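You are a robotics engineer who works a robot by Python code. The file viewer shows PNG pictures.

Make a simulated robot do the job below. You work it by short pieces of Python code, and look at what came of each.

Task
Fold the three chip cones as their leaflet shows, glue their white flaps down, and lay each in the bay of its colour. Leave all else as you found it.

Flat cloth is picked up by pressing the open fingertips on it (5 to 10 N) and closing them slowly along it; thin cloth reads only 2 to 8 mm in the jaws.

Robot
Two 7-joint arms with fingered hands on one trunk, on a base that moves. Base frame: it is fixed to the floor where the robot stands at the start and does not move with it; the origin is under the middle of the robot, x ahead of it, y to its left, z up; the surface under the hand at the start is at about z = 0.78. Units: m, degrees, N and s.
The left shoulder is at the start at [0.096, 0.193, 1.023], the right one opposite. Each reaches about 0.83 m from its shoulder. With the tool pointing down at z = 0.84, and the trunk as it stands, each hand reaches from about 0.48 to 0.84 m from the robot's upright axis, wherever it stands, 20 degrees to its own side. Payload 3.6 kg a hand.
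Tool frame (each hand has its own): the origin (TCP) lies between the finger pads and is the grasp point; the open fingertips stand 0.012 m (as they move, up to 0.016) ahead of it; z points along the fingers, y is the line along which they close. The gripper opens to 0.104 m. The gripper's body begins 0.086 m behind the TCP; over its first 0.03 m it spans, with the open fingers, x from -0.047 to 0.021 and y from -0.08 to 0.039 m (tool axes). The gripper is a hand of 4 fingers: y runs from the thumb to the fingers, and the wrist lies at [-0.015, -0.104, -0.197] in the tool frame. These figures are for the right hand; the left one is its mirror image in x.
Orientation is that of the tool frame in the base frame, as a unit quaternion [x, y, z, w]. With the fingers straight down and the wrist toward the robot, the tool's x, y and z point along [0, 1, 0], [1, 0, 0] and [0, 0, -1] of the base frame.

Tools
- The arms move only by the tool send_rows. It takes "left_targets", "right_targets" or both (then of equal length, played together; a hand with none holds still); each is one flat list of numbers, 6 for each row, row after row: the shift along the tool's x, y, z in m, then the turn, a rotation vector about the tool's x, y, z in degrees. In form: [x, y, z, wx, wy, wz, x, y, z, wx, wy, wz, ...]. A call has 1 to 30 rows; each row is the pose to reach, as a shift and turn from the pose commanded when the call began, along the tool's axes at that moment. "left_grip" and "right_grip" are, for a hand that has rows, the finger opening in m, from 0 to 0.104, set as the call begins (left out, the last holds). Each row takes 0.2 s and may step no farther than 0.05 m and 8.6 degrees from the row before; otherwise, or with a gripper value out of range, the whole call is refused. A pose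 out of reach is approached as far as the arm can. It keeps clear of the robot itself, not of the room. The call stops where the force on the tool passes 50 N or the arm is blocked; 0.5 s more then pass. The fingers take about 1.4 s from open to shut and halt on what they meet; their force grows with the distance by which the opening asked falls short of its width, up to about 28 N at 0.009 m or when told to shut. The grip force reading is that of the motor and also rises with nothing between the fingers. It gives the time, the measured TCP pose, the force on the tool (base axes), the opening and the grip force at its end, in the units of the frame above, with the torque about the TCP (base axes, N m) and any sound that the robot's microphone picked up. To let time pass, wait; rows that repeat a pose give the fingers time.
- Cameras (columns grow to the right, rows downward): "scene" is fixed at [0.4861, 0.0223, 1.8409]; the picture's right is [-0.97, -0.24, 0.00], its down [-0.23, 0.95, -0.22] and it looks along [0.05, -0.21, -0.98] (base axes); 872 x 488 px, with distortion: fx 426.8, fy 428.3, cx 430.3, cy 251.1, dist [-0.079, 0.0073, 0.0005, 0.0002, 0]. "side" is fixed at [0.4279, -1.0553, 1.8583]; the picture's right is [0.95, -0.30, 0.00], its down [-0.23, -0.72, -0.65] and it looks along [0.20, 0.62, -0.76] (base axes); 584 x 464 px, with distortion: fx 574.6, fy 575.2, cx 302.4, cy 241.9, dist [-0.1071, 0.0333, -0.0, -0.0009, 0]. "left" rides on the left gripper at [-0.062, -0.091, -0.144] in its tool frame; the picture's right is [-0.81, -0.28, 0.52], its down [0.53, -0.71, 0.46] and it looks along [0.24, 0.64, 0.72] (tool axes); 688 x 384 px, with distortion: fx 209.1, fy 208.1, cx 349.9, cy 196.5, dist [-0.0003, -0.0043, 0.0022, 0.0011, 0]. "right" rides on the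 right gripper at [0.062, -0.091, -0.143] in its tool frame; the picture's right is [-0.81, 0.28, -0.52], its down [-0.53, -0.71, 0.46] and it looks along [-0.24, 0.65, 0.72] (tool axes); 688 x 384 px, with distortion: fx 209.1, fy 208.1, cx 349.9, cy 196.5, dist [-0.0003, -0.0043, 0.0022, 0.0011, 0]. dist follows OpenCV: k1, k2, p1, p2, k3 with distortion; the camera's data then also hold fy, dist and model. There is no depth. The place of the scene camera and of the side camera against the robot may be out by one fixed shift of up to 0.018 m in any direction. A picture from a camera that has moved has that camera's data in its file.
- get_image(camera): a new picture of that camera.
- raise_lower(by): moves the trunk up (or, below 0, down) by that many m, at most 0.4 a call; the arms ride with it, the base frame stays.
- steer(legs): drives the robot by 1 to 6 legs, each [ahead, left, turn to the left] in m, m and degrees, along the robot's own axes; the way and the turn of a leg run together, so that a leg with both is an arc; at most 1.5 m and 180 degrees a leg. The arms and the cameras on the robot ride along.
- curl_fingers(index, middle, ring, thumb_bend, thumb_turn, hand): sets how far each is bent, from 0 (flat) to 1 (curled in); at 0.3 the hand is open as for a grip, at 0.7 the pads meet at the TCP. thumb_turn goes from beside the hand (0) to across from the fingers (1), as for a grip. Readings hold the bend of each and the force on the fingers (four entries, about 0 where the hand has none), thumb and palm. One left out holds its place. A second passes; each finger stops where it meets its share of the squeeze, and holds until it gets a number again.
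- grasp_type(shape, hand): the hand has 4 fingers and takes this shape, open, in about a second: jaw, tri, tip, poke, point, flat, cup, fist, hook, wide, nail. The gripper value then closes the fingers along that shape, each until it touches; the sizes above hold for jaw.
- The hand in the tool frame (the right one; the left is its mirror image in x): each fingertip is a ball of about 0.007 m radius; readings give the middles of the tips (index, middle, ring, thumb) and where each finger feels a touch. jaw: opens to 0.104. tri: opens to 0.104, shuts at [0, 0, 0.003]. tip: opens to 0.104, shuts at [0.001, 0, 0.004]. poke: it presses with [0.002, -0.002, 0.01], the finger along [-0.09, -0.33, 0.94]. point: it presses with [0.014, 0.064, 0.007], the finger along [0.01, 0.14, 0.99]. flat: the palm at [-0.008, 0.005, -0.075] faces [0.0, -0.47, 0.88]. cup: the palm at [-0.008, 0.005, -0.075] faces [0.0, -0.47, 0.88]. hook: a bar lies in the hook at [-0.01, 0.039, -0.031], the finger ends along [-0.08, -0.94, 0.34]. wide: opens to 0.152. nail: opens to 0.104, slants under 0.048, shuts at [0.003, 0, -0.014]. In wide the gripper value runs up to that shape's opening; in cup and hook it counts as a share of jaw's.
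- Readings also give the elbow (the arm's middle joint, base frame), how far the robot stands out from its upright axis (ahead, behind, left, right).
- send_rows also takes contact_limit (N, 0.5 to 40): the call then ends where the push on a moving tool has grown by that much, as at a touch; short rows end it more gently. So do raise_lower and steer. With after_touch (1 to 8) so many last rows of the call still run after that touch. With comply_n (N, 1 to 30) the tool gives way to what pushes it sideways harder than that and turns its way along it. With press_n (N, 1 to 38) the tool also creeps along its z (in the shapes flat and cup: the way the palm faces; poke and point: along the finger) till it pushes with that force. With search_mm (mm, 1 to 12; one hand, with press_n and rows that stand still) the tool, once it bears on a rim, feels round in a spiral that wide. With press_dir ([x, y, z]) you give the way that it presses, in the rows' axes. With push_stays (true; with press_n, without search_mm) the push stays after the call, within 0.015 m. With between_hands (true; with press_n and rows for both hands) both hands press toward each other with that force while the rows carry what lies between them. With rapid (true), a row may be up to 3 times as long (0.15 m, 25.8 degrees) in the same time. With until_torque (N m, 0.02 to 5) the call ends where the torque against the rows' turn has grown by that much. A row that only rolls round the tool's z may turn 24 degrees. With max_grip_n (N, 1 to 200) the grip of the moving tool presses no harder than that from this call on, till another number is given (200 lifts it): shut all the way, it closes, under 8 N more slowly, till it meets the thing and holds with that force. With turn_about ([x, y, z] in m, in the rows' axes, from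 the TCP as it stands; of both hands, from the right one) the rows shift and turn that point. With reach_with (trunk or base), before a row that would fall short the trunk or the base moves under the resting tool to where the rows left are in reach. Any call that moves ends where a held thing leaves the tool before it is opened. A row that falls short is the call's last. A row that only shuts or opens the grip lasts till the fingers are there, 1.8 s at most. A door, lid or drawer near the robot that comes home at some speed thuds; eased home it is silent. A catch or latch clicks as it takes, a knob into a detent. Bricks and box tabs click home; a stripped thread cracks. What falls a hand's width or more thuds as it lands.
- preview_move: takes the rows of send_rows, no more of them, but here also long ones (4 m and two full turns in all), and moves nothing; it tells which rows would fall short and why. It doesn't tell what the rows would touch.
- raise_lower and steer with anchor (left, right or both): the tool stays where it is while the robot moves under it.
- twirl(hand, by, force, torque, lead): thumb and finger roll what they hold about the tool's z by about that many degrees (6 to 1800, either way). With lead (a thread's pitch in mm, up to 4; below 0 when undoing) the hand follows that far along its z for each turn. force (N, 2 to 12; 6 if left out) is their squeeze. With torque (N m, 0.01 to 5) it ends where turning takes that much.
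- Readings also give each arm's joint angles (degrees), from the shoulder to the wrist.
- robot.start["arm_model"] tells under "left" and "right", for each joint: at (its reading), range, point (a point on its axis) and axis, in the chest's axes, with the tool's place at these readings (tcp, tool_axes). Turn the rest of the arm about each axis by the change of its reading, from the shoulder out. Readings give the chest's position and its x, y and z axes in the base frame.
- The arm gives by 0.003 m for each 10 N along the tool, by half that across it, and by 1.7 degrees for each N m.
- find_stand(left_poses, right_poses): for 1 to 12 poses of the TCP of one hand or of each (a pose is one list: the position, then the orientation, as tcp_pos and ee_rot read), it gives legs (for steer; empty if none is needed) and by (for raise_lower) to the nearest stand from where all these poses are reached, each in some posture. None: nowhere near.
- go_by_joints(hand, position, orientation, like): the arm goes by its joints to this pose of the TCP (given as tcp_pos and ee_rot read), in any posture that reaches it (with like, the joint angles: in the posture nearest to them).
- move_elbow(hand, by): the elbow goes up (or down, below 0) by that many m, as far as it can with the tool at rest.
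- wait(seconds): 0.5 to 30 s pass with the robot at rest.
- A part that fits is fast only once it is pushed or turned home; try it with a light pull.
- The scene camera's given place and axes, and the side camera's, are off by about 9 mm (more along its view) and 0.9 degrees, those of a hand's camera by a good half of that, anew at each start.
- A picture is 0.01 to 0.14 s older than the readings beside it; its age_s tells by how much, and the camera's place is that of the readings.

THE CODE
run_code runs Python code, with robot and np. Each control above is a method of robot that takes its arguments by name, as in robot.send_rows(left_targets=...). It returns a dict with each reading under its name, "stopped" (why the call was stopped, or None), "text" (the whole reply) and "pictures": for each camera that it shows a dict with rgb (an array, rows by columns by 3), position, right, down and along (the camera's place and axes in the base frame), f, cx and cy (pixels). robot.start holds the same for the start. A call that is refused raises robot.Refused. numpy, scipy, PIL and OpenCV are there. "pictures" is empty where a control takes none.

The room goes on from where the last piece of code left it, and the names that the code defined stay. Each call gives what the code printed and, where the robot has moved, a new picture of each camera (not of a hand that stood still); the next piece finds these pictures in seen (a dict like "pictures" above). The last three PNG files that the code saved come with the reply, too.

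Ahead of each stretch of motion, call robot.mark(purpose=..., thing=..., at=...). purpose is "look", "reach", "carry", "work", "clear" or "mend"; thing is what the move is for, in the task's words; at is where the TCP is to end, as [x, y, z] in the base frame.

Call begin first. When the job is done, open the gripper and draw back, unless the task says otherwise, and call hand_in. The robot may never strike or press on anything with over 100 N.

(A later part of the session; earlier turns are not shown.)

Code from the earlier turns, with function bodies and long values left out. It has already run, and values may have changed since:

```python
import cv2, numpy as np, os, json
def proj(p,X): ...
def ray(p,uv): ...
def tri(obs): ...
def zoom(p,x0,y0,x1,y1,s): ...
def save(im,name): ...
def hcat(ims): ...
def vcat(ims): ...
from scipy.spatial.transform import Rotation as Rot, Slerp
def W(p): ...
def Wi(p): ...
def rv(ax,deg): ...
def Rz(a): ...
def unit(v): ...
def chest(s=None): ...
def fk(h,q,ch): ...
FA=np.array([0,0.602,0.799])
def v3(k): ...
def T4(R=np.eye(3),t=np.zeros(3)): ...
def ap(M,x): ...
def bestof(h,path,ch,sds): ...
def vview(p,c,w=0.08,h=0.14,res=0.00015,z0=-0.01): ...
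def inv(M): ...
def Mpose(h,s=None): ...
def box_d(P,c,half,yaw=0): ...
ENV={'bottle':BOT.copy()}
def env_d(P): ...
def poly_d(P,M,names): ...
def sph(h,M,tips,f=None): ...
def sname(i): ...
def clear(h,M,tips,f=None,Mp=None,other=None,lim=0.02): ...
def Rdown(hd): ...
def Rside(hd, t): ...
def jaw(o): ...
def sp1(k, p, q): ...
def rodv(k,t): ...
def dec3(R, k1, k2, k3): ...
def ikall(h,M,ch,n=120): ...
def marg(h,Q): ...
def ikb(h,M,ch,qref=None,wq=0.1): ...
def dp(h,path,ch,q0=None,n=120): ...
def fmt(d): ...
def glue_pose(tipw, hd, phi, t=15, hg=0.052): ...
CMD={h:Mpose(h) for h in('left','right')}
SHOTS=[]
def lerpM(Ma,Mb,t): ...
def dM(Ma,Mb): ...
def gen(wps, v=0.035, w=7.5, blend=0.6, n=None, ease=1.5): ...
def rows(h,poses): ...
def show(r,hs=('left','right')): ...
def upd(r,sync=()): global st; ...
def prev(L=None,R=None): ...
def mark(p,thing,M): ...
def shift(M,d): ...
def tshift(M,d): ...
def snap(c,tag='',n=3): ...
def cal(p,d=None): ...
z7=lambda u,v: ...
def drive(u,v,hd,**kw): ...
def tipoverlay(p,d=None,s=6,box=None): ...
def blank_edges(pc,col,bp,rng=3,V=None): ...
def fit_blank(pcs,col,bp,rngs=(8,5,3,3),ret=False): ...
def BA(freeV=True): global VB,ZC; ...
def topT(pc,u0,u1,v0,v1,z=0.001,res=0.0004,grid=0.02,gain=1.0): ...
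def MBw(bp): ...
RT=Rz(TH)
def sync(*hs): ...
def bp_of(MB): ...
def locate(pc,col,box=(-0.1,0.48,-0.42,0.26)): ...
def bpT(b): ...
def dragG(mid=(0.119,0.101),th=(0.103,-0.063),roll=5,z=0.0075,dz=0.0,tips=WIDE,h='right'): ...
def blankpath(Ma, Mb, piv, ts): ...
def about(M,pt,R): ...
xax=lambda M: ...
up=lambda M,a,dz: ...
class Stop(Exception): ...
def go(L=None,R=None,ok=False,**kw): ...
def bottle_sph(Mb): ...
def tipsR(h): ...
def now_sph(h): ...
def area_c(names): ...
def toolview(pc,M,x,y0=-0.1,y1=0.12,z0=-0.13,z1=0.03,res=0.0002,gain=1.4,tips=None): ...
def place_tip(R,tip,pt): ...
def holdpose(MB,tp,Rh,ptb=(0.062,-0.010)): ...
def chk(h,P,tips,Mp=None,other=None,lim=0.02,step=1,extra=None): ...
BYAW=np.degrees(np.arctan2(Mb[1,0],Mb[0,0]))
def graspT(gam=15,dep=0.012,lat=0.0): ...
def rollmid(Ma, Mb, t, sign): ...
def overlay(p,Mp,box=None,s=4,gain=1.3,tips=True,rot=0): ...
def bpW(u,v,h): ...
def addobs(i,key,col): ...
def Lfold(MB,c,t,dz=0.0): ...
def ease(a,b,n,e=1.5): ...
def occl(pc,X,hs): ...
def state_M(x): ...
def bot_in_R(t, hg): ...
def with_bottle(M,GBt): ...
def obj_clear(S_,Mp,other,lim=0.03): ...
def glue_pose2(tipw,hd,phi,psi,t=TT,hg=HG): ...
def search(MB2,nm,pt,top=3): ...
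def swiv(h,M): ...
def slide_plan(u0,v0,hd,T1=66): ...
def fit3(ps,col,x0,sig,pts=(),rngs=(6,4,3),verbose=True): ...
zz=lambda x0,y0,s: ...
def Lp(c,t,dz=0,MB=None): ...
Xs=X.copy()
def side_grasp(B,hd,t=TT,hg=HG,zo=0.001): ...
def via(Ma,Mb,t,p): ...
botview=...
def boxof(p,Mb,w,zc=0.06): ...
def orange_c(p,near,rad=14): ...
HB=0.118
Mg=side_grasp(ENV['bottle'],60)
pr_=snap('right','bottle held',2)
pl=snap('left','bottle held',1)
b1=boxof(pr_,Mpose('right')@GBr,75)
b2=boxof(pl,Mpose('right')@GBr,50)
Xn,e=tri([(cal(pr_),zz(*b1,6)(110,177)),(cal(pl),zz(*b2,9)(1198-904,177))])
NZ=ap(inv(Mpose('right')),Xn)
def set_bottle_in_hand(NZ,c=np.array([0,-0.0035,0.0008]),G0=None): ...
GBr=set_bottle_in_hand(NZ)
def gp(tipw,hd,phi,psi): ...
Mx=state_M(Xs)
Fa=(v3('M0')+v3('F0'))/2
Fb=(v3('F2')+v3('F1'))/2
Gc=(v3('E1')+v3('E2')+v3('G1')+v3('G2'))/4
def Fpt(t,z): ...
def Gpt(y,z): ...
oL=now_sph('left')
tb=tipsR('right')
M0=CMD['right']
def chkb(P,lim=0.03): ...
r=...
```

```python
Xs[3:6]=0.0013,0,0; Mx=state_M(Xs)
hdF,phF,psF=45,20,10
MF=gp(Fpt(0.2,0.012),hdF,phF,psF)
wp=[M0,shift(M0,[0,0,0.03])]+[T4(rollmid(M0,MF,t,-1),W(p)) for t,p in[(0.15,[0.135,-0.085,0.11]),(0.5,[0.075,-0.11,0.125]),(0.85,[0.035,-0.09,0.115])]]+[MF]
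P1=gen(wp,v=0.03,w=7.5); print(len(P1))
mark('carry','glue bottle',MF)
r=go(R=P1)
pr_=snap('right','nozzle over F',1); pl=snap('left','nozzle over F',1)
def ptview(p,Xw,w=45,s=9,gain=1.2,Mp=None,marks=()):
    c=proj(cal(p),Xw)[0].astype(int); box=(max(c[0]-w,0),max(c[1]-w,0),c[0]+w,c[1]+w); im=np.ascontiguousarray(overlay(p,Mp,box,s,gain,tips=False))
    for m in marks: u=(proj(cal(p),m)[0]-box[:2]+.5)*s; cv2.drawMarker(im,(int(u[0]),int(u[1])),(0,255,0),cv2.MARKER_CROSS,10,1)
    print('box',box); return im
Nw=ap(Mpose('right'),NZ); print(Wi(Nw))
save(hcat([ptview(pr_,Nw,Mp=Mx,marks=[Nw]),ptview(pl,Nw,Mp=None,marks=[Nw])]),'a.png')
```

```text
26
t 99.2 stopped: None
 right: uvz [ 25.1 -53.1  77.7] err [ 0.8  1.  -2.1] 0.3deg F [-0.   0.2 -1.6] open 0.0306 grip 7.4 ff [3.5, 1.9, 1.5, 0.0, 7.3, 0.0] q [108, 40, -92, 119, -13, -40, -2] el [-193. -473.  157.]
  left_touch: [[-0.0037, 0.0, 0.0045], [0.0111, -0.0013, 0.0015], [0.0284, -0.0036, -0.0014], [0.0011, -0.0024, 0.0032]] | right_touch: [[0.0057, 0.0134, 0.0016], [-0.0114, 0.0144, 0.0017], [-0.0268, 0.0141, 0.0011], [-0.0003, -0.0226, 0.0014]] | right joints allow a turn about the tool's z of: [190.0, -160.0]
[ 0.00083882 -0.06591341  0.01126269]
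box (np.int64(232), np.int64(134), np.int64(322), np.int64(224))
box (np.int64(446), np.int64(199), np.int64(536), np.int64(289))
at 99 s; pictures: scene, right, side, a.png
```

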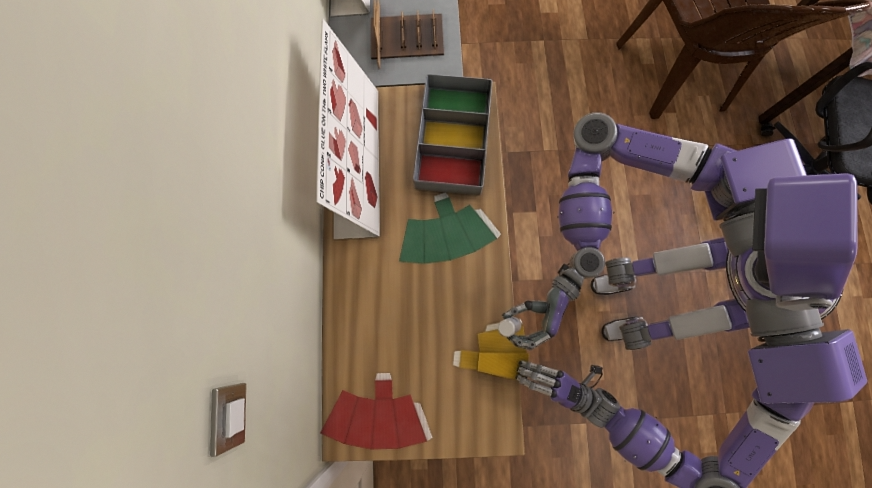

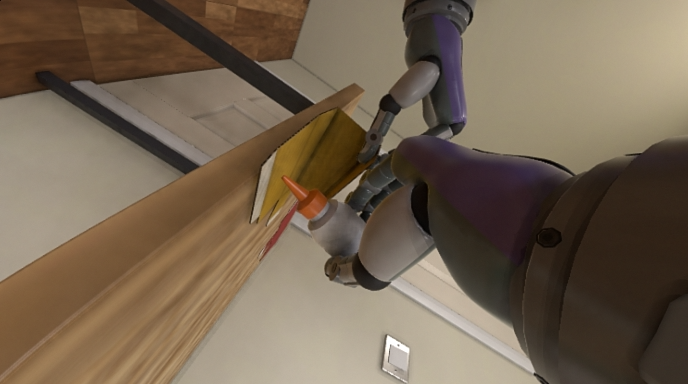

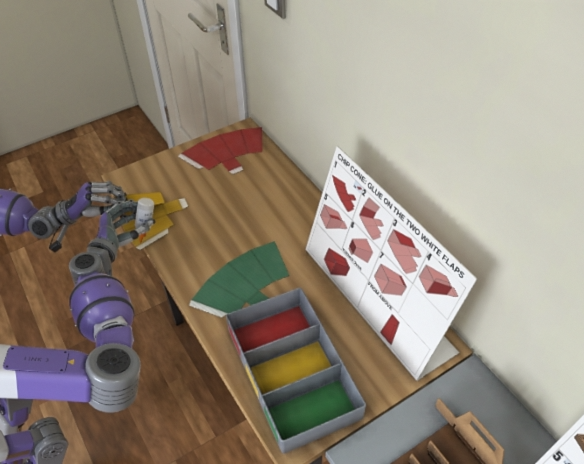

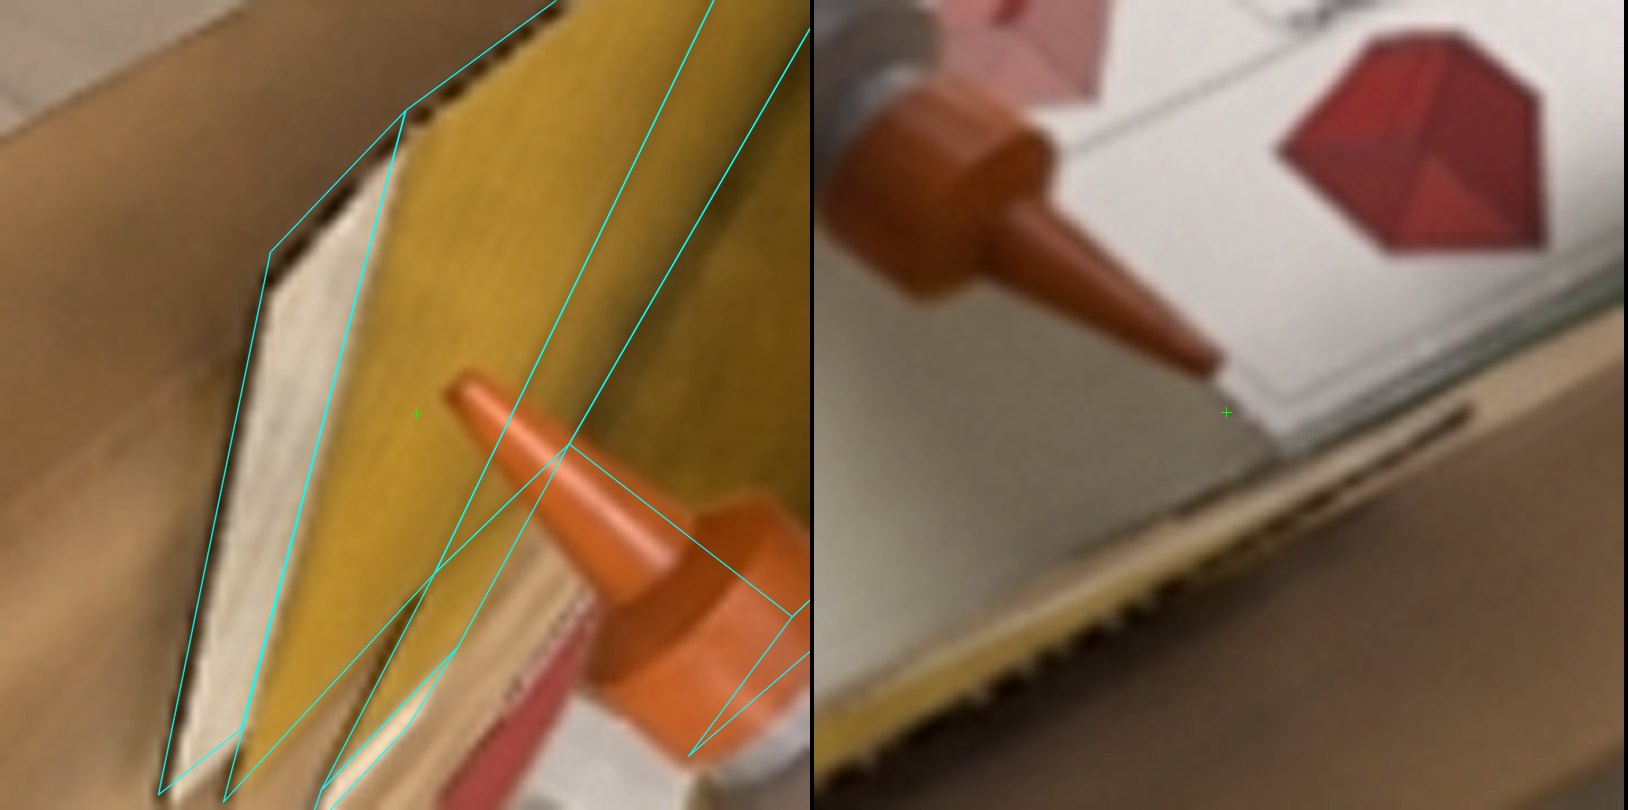

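```python
Xn,e=tri([(cal(pr_),zz(232,134,9)(458,381)),(cal(pl),zz(446,199,9)(405,367))]); NZ=ap(inv(Mpose('right')),Xn); print(Wi(Xn),e,NZ)
GBr=set_bottle_in_hand(NZ)
X=fit3([pl,pr_],'yellow',Xs,[.003,.003,1.5,.001,.3,.3,3,3,.1,.01,.1,.01],rngs=(4,3)); Xs=X.copy(); Mx=state_M(Xs)
sync('right'); Rg_=CMD['right'][:3,:3]
def noz(pt,R=None): return place_tip(Rg_ if R is None else R,NZ,pt)
print(Wi(Fpt(0.2,0)))
mark('work','glue bottle',noz(Fpt(0.2,0.0005)))
P=[noz(Fpt(0.2,z)) for z in(0.009,0.005,0.003,0.0015,0.0005)]
r=go(R=P,contact_limit=2.0,ok=True)
pr_=snap('right','nozzle on F',1); pl=snap('left','nozzle on F',1)
Nw=ap(Mpose('right'),NZ); print(Wi(Nw))
save(hcat([ptview(pr_,Nw,Mp=None,marks=[Nw]),ptview(pl,Nw,Mp=None,marks=[Nw])]),'a.png')
```

```text
[-0.00391323 -0.06520107  0.01378516] [np.float64(0.0008524097725639148), np.float64(0.0008524097725635764)] [ 0.06706322 -0.00103588 -0.02397948]
fit n 231 u,v,z mm [-18.2  38.3   1.7] hd,pitch,roll [-8.4 -0.  -0.3] {'C': 89.1, 'T': 91.4, 'A': 0.1, 'F': 0.0, 'E': 0.0, 'G': 0.0}
[ 0.00194478 -0.06680928  0.00220392]
t 100.6 stopped: None
 right: uvz [ 31.  -54.8  68.6] err [ 0.  -0.1  2. ] 0.2deg F [ 0.2 -0.7 -0.6] open 0.0306 grip 7.1 ff [3.4, 2.2, 1.1, 0.1, 7.1, 0.1] q [106, 40, -91, 117, -15, -38, -1] el [-192. -472.  153.]
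  left_touch: [[-0.0038, 0.0008, 0.0042], [0.0107, -0.0017, 0.0019], [0.0277, -0.003, -0.0012], [0.0006, -0.0018, 0.0028]] | right_touch: [[0.0058, 0.0136, 0.0019], [-0.0113, 0.0142, 0.0019], [-0.0266, 0.0141, 0.001], [-0.0003, -0.022, 0.002]] | right joints allow a turn about the tool's z of: [190.0, -150.0]
[ 0.00178163 -0.06682722  0.00474741]
box (np.int64(243), np.int64(131), np.int64(333), np.int64(221))
box (np.int64(452), np.int64(206), np.int64(542), np.int64(296))
at 101 s; pictures: scene, right, side, a.png
```

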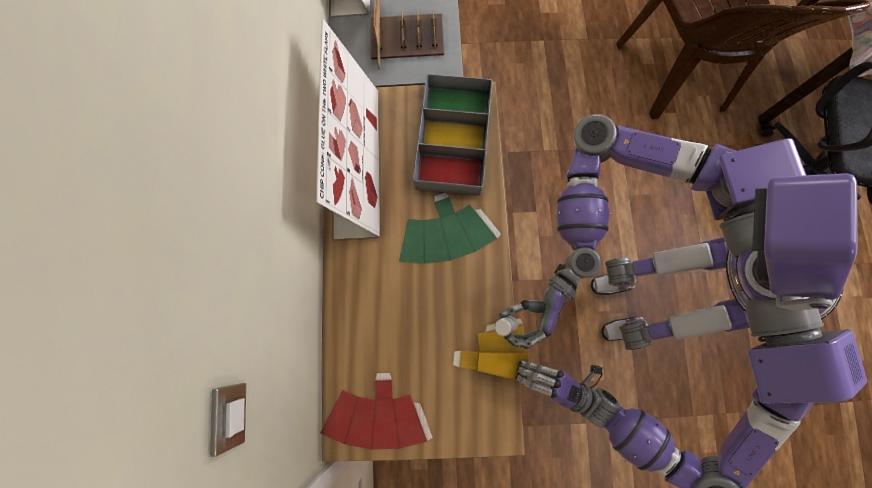

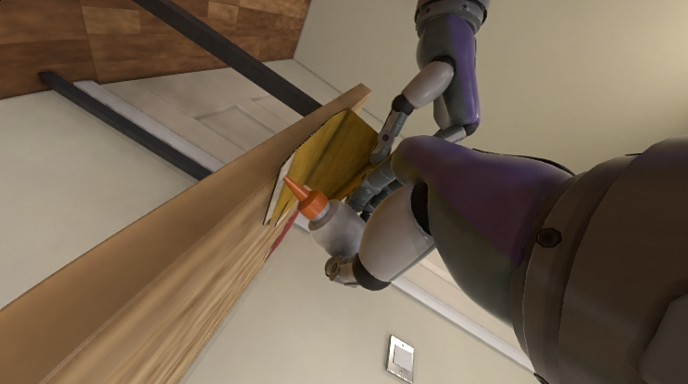

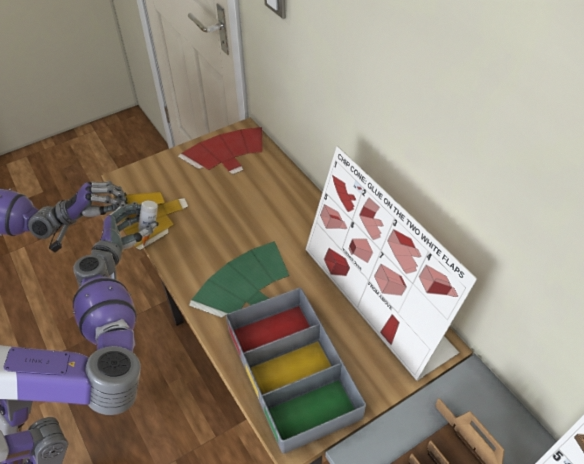

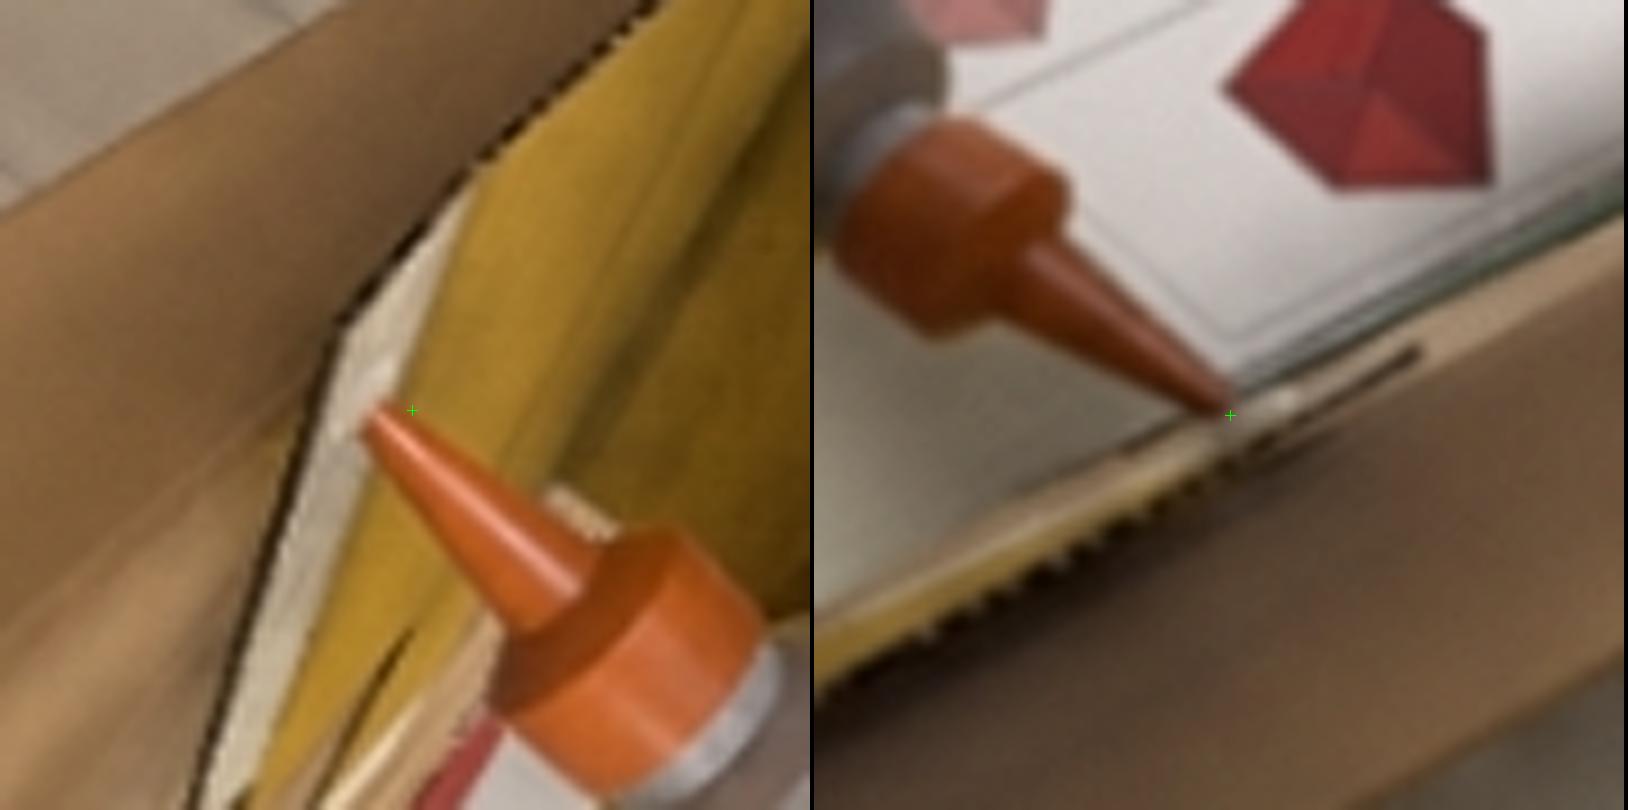

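```python
pr2=snap('right','nozzle on F',6); pl2=snap('left','nozzle on F',6)
plb=[p for p in SHOTS if p['tag']=='nozzle over F' and p['cam']=='left'][0]
def enh(im,lo,hi): return np.clip((im.astype(float)-lo)/(hi-lo)*255,0,255).astype(np.uint8)
save(vcat([hcat([enh(zoom(pr2,265,145,305,200,14),90,230),enh(zoom(pl2,480,232,530,268,16),40,190)]),hcat([enh(zoom(plb,480,232,530,268,16),40,190)])]),'a.png')
print(robot.get_image(camera='right').get('time_s'))
```

```text
None
at 101 s; pictures: a.png
```

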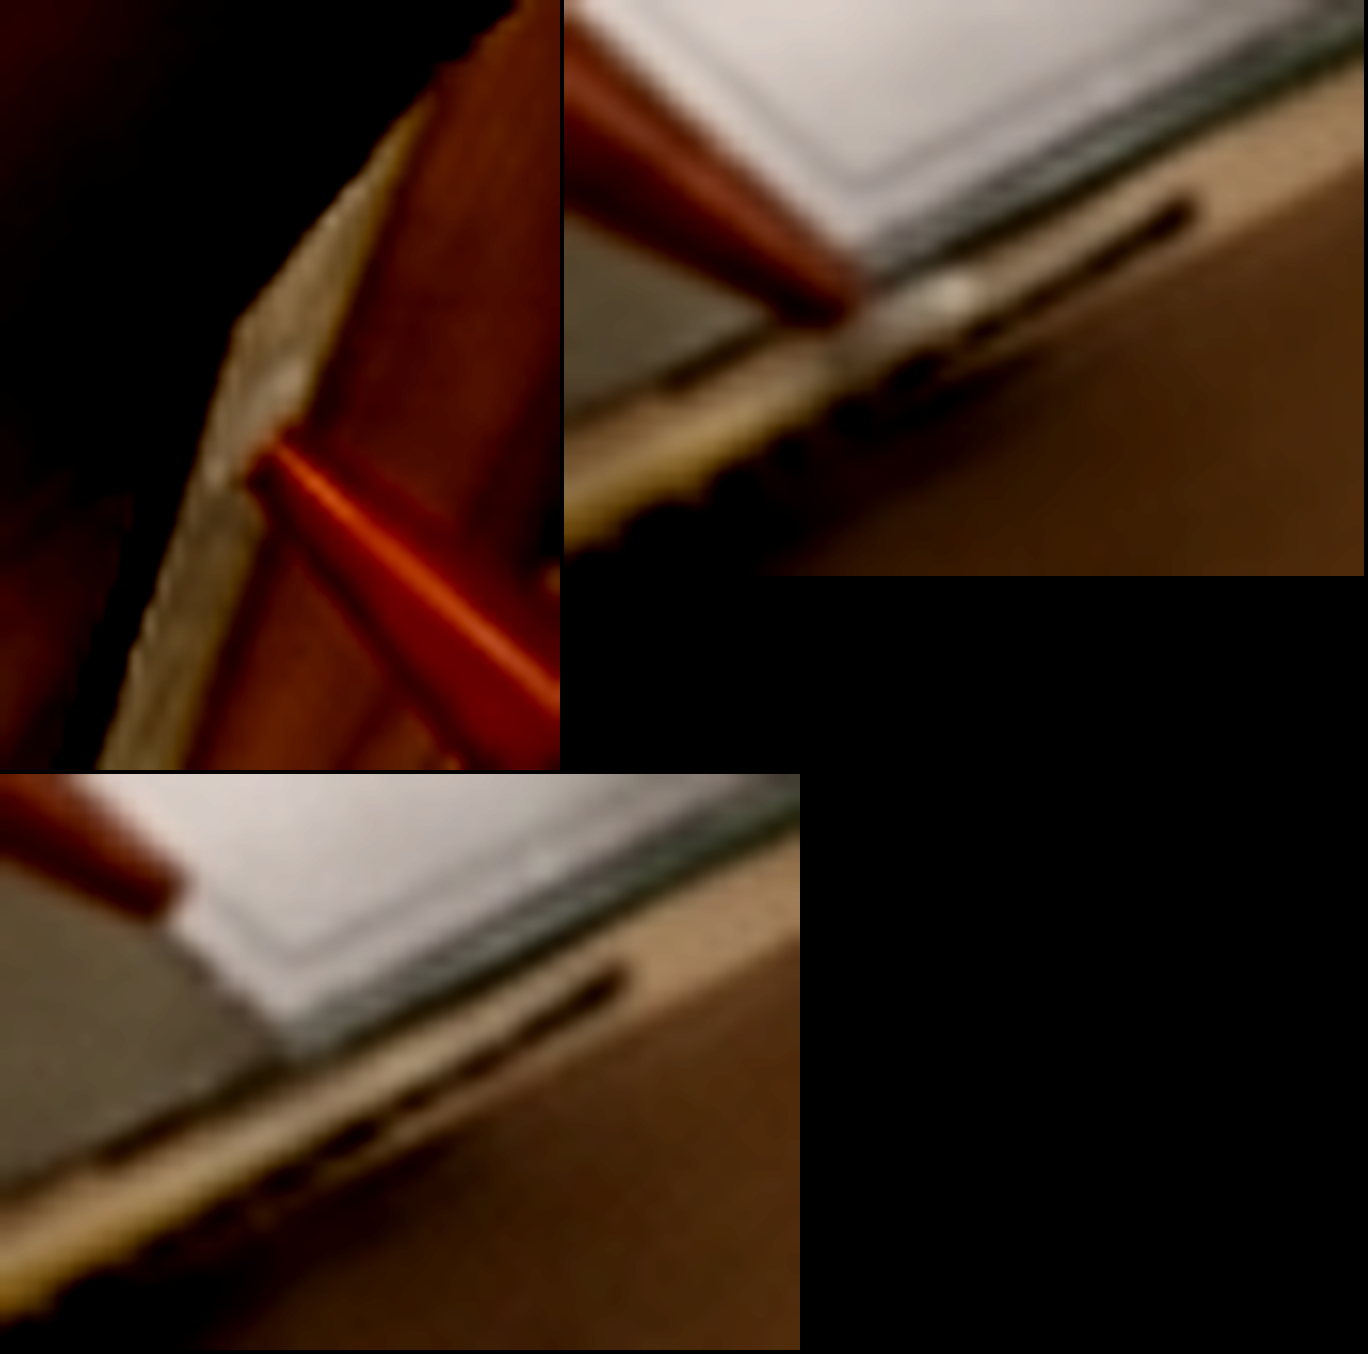

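```python
Xn,e=tri([(cal(pr2),zz(243,131,9)(375,415)),(cal(pl2),zz(452,206,9)(411,403))]); NZ=ap(inv(Mpose('right')),Xn); print(Wi(Xn),e,NZ,'on F',ap(inv(Mx['F']),Xn)-(Fa+0.2*(Fb-Fa)))
GBr=set_bottle_in_hand(NZ); sync('right'); Rg_=CMD['right'][:3,:3]
P=[noz(Fpt(t,0.002)) for t in ease(0.2,0.88,16,1.2)]
chk('right',P[::3],tipsR('right'),Mp=Mx,other=now_sph('left'),lim=0.02)
mark('work','glue bottle',P[-1])
r=go(R=P)
pr_=snap('right','F glued',2); pl=snap('left','F glued',2); ps=snap('scene','F glued',2)
Nw=ap(Mpose('right'),NZ); print(Wi(Nw))
save(hcat([ptview(pr_,Fpt(0.5,0),55,8,marks=[Nw]),ptview(pl,Fpt(0.5,0),55,8,1.4,marks=[Nw])]),'a.png')
save(ptview(ps,Fpt(0.5,0),45,10),'b.png')
```

```text
[ 0.00286195 -0.06826852  0.00429346] [np.float64(0.0014839885532283627), np.float64(0.0014839885532285204)] [ 0.06757159 -0.00259491 -0.02310685] on F [ 0.0011201  -0.00132209  0.00208188]
right 6 rows margin 27 maxstep 3 (array([106.,  40., -91., 117., -15., -39.,  -1.]), array([106.,  35., -88., 103., -12., -29.,  -4.]))
    T:7(idx3@5)
t 104.2 stopped: None
 right: uvz [ 89.7 -44.1  67.4] err [-0.4 -0.9 -1. ] 0.2deg F [ 0.5 -0.4 -1.4] open 0.0314 grip 7.0 ff [3.9, 1.9, 1.2, 0.0, 7.3, 0.0] q [108, 35, -90, 103, -14, -29, 0] el [-180. -443.  157.]
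  left_touch: [[-0.0043, 0.0002, 0.0043], [0.0113, -0.0018, 0.0024], [0.0267, -0.0022, 0.0004], [0.0004, -0.0024, 0.0031]] | right_touch: [[0.0045, 0.0137, 0.0021], [-0.0108, 0.0152, 0.0022], [-0.0266, 0.0136, 0.0002], [-0.0005, -0.0212, 0.0014]] | right joints allow a turn about the tool's z of: [40.0, -140.0]
[ 0.06178708 -0.05748669  0.00299485]
box (np.int64(239), np.int64(89), np.int64(349), np.int64(199))
box (np.int64(423), np.int64(209), np.int64(533), np.int64(319))
box (np.int64(458), np.int64(279), np.int64(548), np.int64(369))
at 104 s; pictures: scene, right, side, a.png, b.png
```

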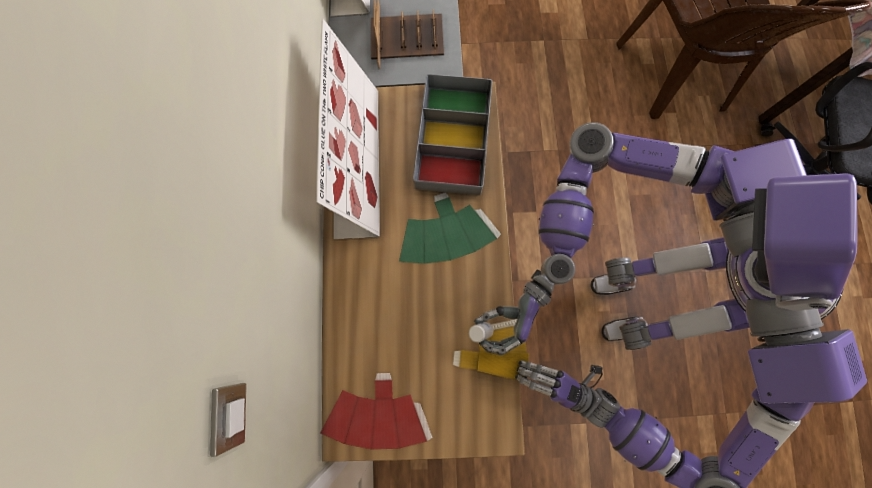

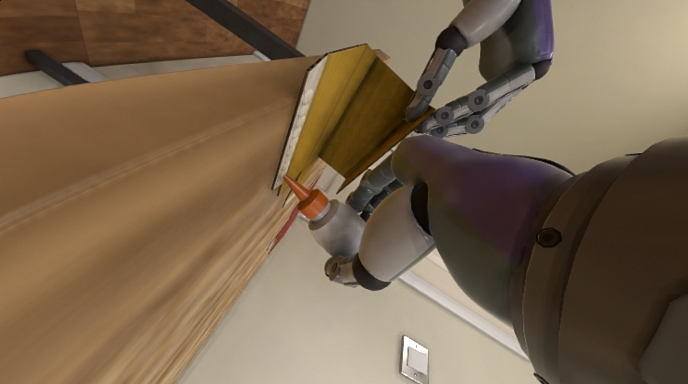

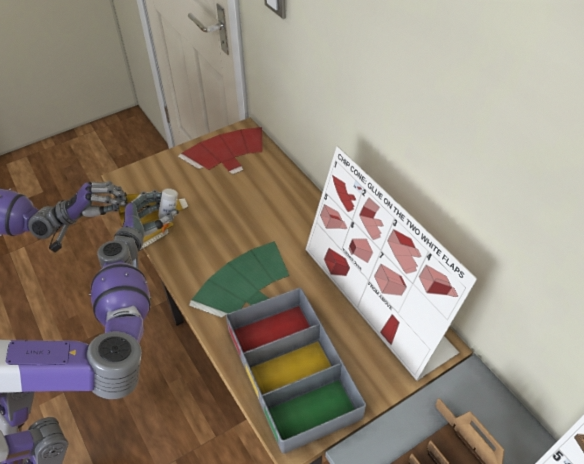

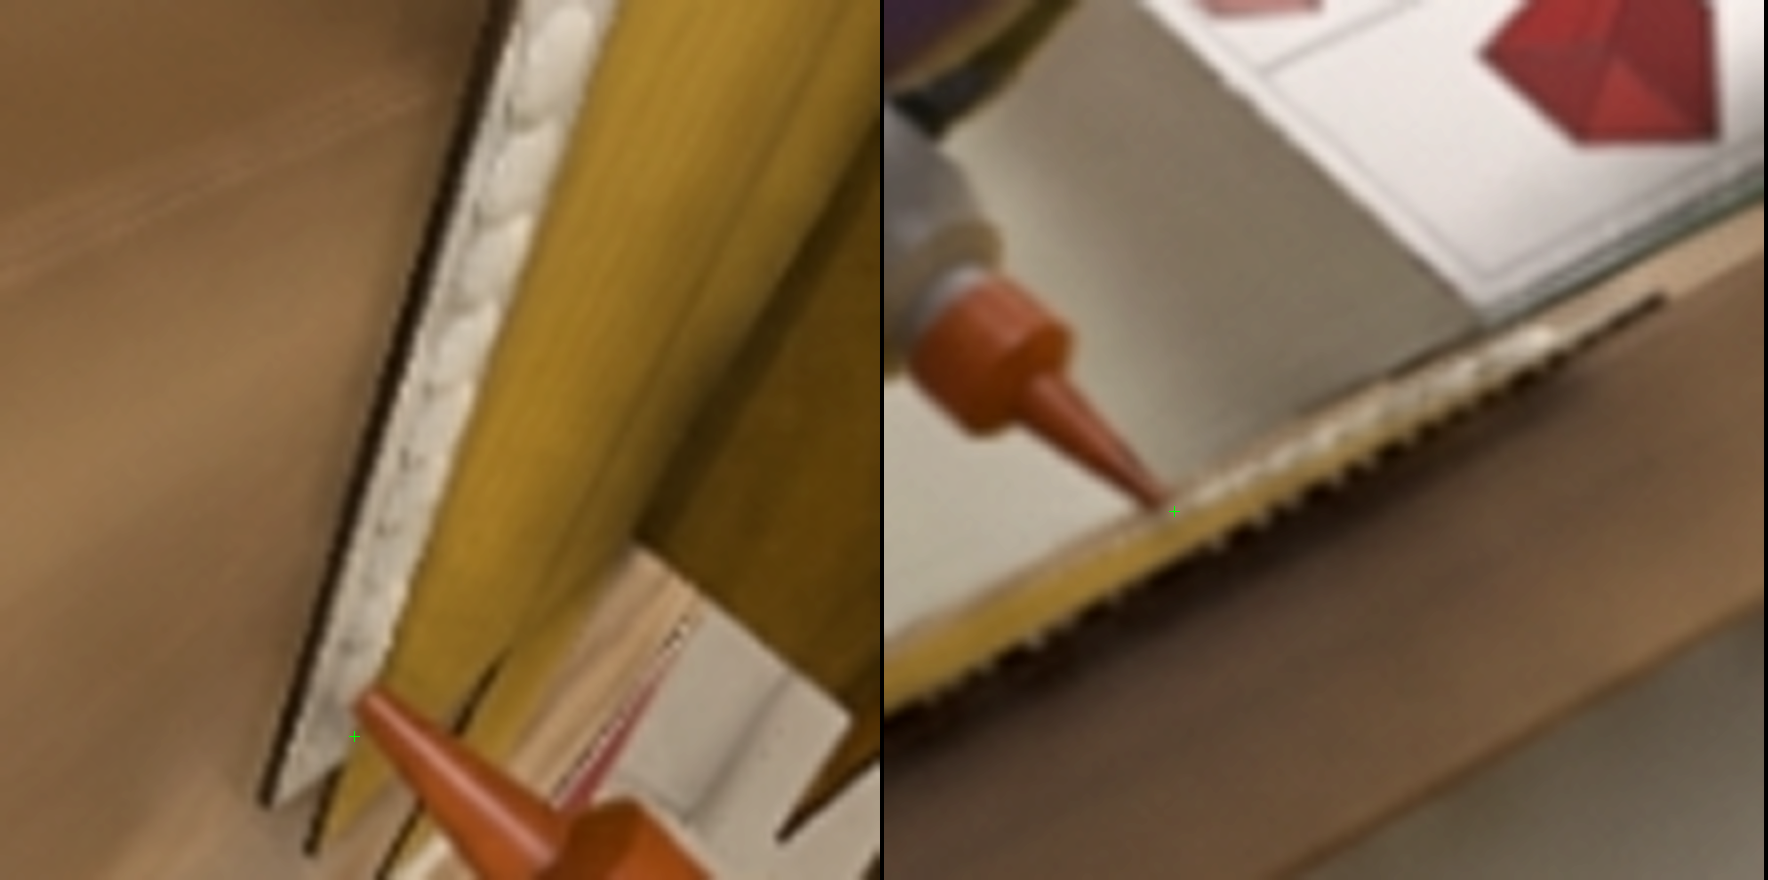

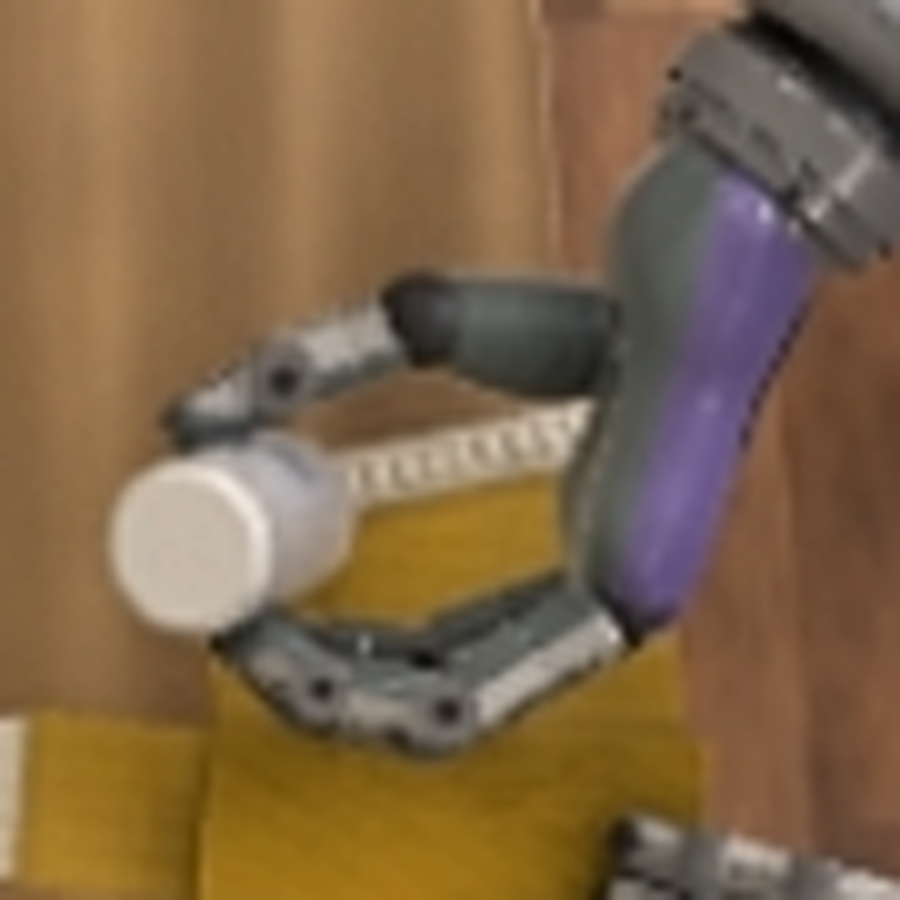

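```python
pc=cal(pr_); d=ray(pc,(284.7,176.6))[0]; NZ=ap(inv(Mpose('right')),pc['position']+d*((Nw-pc['position'])@d)); GBr=set_bottle_in_hand(NZ); print(NZ)
sync('right'); M0=CMD['right']; oL=now_sph('left'); tb=tipsR('right')
MG0=gp(Gpt(-0.010,0.002),35,27,16); MG1=gp(Gpt(0.010,0.002),35,27,16); MGp=shift(MG0,[0,0,0.014])
P1=gen([M0,shift(M0,[0,-0.004,0.03]),shift(MG0,[-0.005,-0.02,0.035]),MGp],v=0.025,w=6)
chk('right',P1+[MG0,MG1],tb,Mp=Mx,other=oL,lim=0.025); chkb(P1+[MG0,MG1]); r=prev(R=P1+[MG0,MG1])
if 'every row is in reach' in r['text']:
    mark('carry','glue bottle',MG0)
    r=go(R=P1)
    pr_=snap('right','over G',1); pl=snap('left','over G',1); ps=snap('scene','over G',1)
    Nw=ap(Mpose('right'),NZ); print(Wi(Nw))
    save(hcat([ptview(pr_,Gpt(0,0),40,10,marks=[Nw,Gpt(0.01,0),Gpt(-0.01,0)]),ptview(pl,Gpt(0,0),30,13,1.4,marks=[Nw,Gpt(0.01,0),Gpt(-0.01,0)])]),'a.png')
    save(ptview(ps,Fpt(0.9,0),45,10),'b.png')
```

```text
[ 0.06799596 -0.00027133 -0.0248628 ]
right 10 rows margin 35 maxstep 7 (array([110.,  36., -92., 104., -13., -30.,   1.]), array([115.,  12., -94.,  69.,  -1., -27.,  -1.]))
    T:10(palm@8) C:10(palm@8) table:23(cam@9) F:20(cam@9) A:23(cam@9)
    bottle table:17(b@9)
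preview: every row is in reach
right fingertips at the last pose, as now bent (base frame): [[0.478, 0.098, 0.837], [0.479, 0.101, 0.853], [0.479, 0.102, 0.87], [0.492, 0.055, 0.848]]
t 106.1 stopped: None
 right: uvz [182.5  12.1  79.2] err [-0.   0.7 -0.6] 0.3deg F [-0.3 -0.8 -0.6] open 0.0314 grip 6.8 ff [3.8, 1.9, 1.1, 0.0, 7.2, 0.0] q [117, 16, -94, 74, 1, -27, -2] el [-147. -343.  191.]
  left_touch: [[-0.0036, 0.0001, 0.0037], [0.0112, -0.0013, 0.0023], [0.0267, -0.0024, -0.0004], [0.0008, -0.0023, 0.003]] | right_touch: [[0.0056, 0.0144, 0.0016], [-0.0111, 0.0149, 0.0025], [-0.027, 0.0137, -0.0003], [0.0, -0.0215, 0.0023]] | right joints allow a turn about the tool's z of: [40.0, -40.0]
[0.145837   0.00432658 0.01726349]
box (np.int64(231), np.int64(118), np.int64(311), np.int64(198))
box (np.int64(358), np.int64(278), np.int64(418), np.int64(338))
box (np.int64(444), np.int64(282), np.int64(534), np.int64(372))
at 106 s; pictures: scene, right, side, a.png, b.png
```

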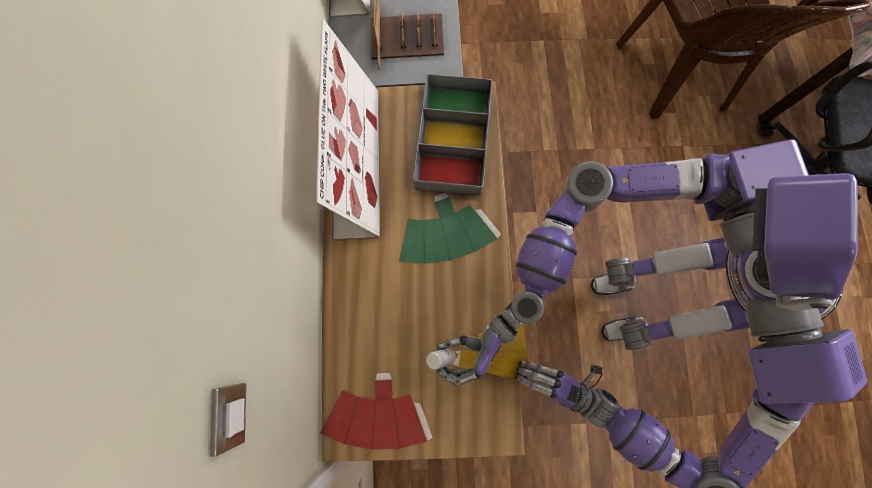

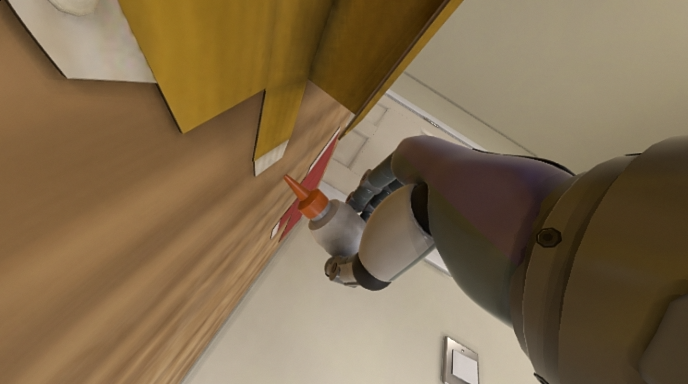

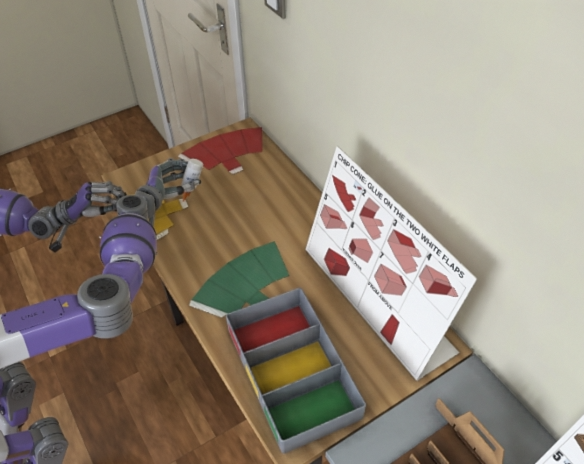

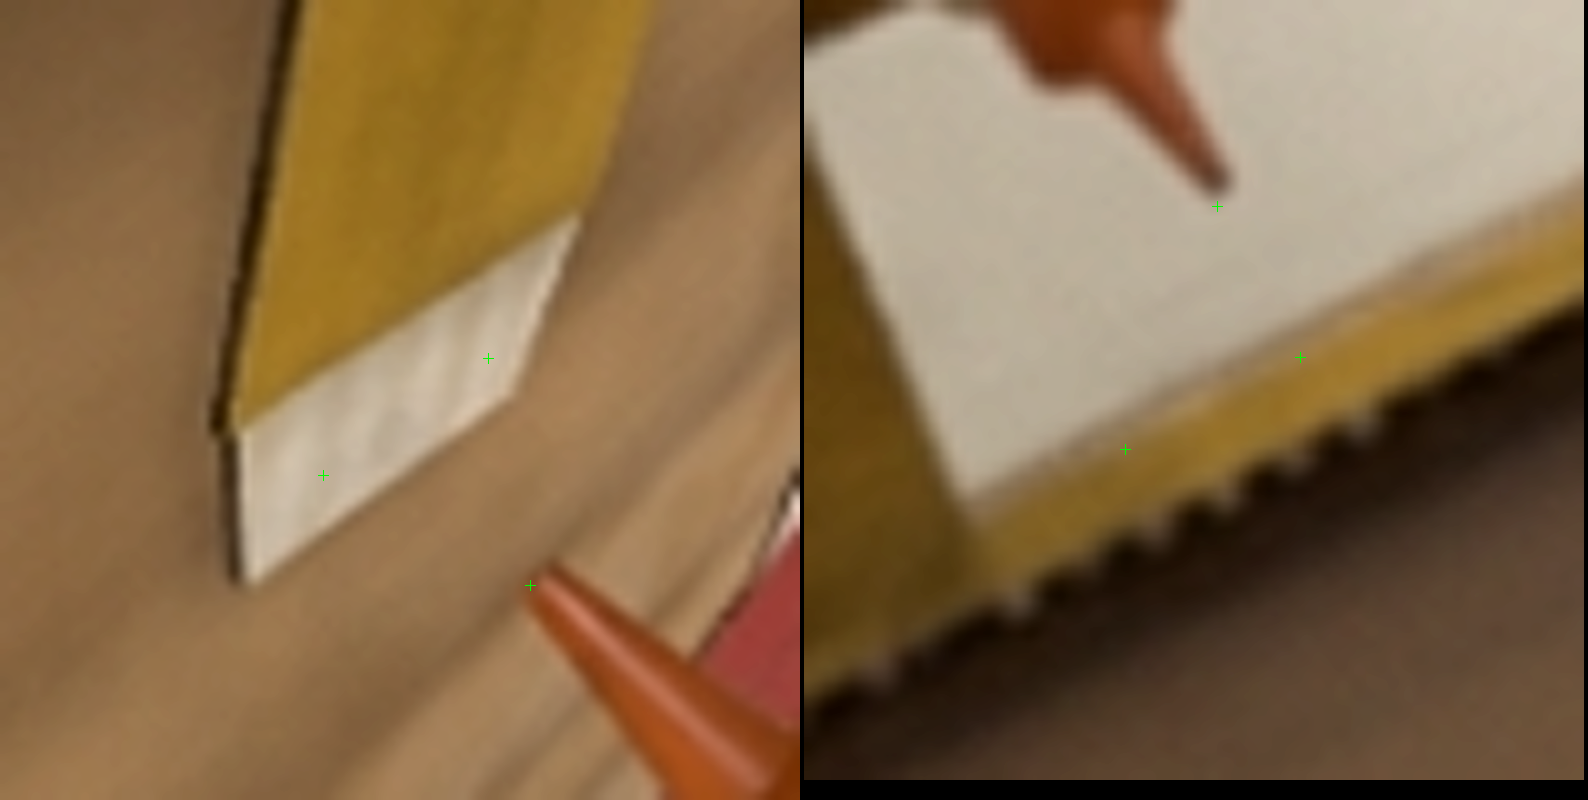

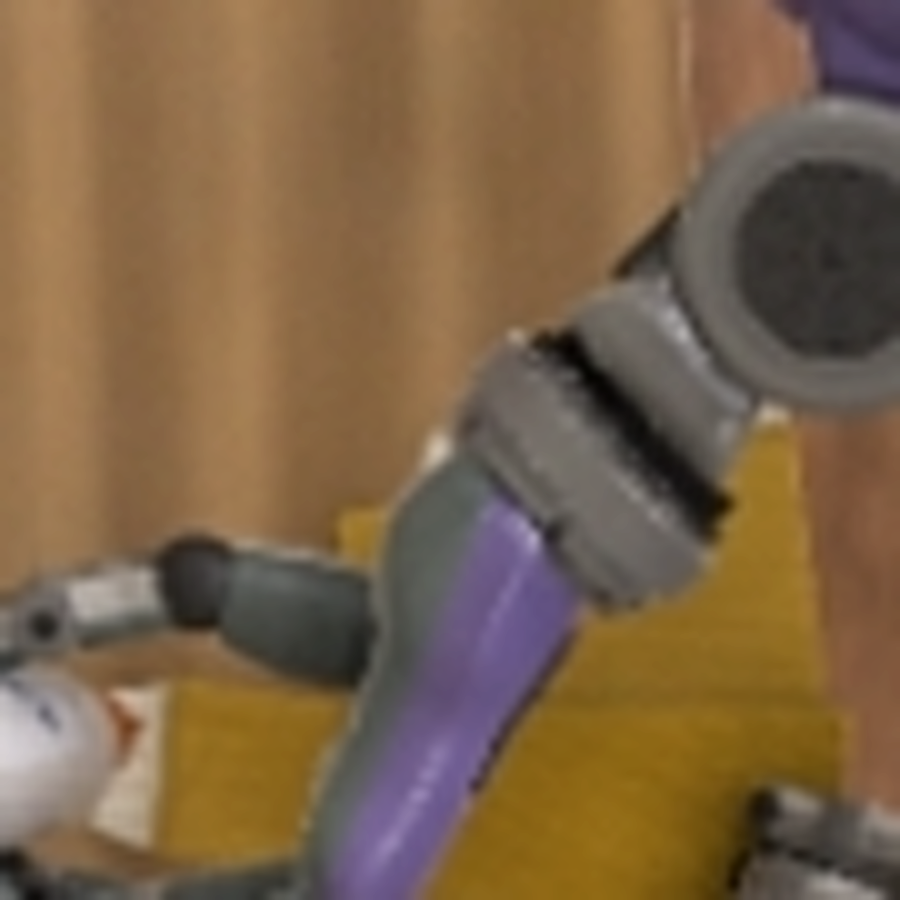

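```python
sync('right'); Rg_=CMD['right'][:3,:3]
P=[noz(Gpt(-0.011,z)) for z in(0.011,0.006,0.003,0.0015)]+[noz(Gpt(y,0.0015)) for y in ease(-0.011,0.011,7,1)]+[noz(Gpt(0.011,z)) for z in(0.0015,0.006,0.013,0.018)]
mark('work','glue bottle',P[-5])
r=go(R=P)
pr_=snap('right','G glued',2)
save(ptview(pr_,Gpt(0,0),40,10),'a.png')
# plan: turn the bottle upright and stand it farther back
GBr=set_bottle_in_hand(NZ); print('bottle axis in hand',GBr[:3,2])
def stand_pose(B,hd):
    a=GBr[:3,2]; b=unit(np.array([0,0,1.])-a[2]*a); hv=RT@Rz(hd)@[1,0,0]
    R=np.c_[[0,0,1],hv,np.cross([0,0,1],hv)]@np.c_[a,b,np.cross(a,b)].T; return T4(R,B-R@GBr[:3,3])
for uv_,hd in[((0.235,-0.07),50),((0.25,-0.04),50),((0.24,0.0),55),((0.25,-0.1),45)]:
    M=stand_pose(W([*uv_,0]),hd); q,m=ikb('right',M,chest(),np.array([72,4,-25,83,0,-38,98.])); print(uv_,hd,None if q is None else (q.round(),round(m),fmt(clear('right',M,tb,fk('right',q,chest()),Mx,oL,0.03))))
```

```text
t 109.6 stopped: None
 right: uvz [188.1  29.9  81. ] err [ 2.2 -2.4 -0.6] 0.1deg F [ 0.3  0.6 -1. ] open 0.0312 grip 6.9 ff [4.0, 2.0, 0.8, 0.0, 7.0, 0.0] q [118, 12, -95, 69, 2, -26, -1] el [-147. -320.  194.]
  left_touch: [[-0.0042, -0.0001, 0.0034], [0.0114, -0.0009, 0.0017], [0.0276, -0.0026, -0.0002], [0.0009, -0.0023, 0.0033]] | right_touch: [[0.0046, 0.0139, 0.0015], [-0.0112, 0.0144, 0.002], [-0.0269, 0.0138, 0.0008], [0.0002, -0.0226, 0.0019]] | right joints allow a turn about the tool's z of: [40.0, -30.0]
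box (np.int64(213), np.int64(128), np.int64(293), np.int64(208))
bottle axis in hand [ 0.93466195  0.04438081 -0.35275682]
(0.235, -0.07) 50 (array([ 83.,   3., -29.,  65., -12., -37., 110.]), 26, 'table:14(ring7)')
(0.25, -0.04) 50 (array([ 91.,   3., -41.,  54., -14., -34., 125.]), 26, 'table:14(ring7)')
(0.24, 0.0) 55 (array([ 96.,   2., -51.,  50., -10., -32., 131.]), 25, 'table:14(ring7)')
(0.25, -0.1) 45 (array([ 83.,   2., -25.,  63., -17., -37., 112.]), 25, 'table:14(ring7)')
at 110 s; pictures: scene, right, side, a.png
```

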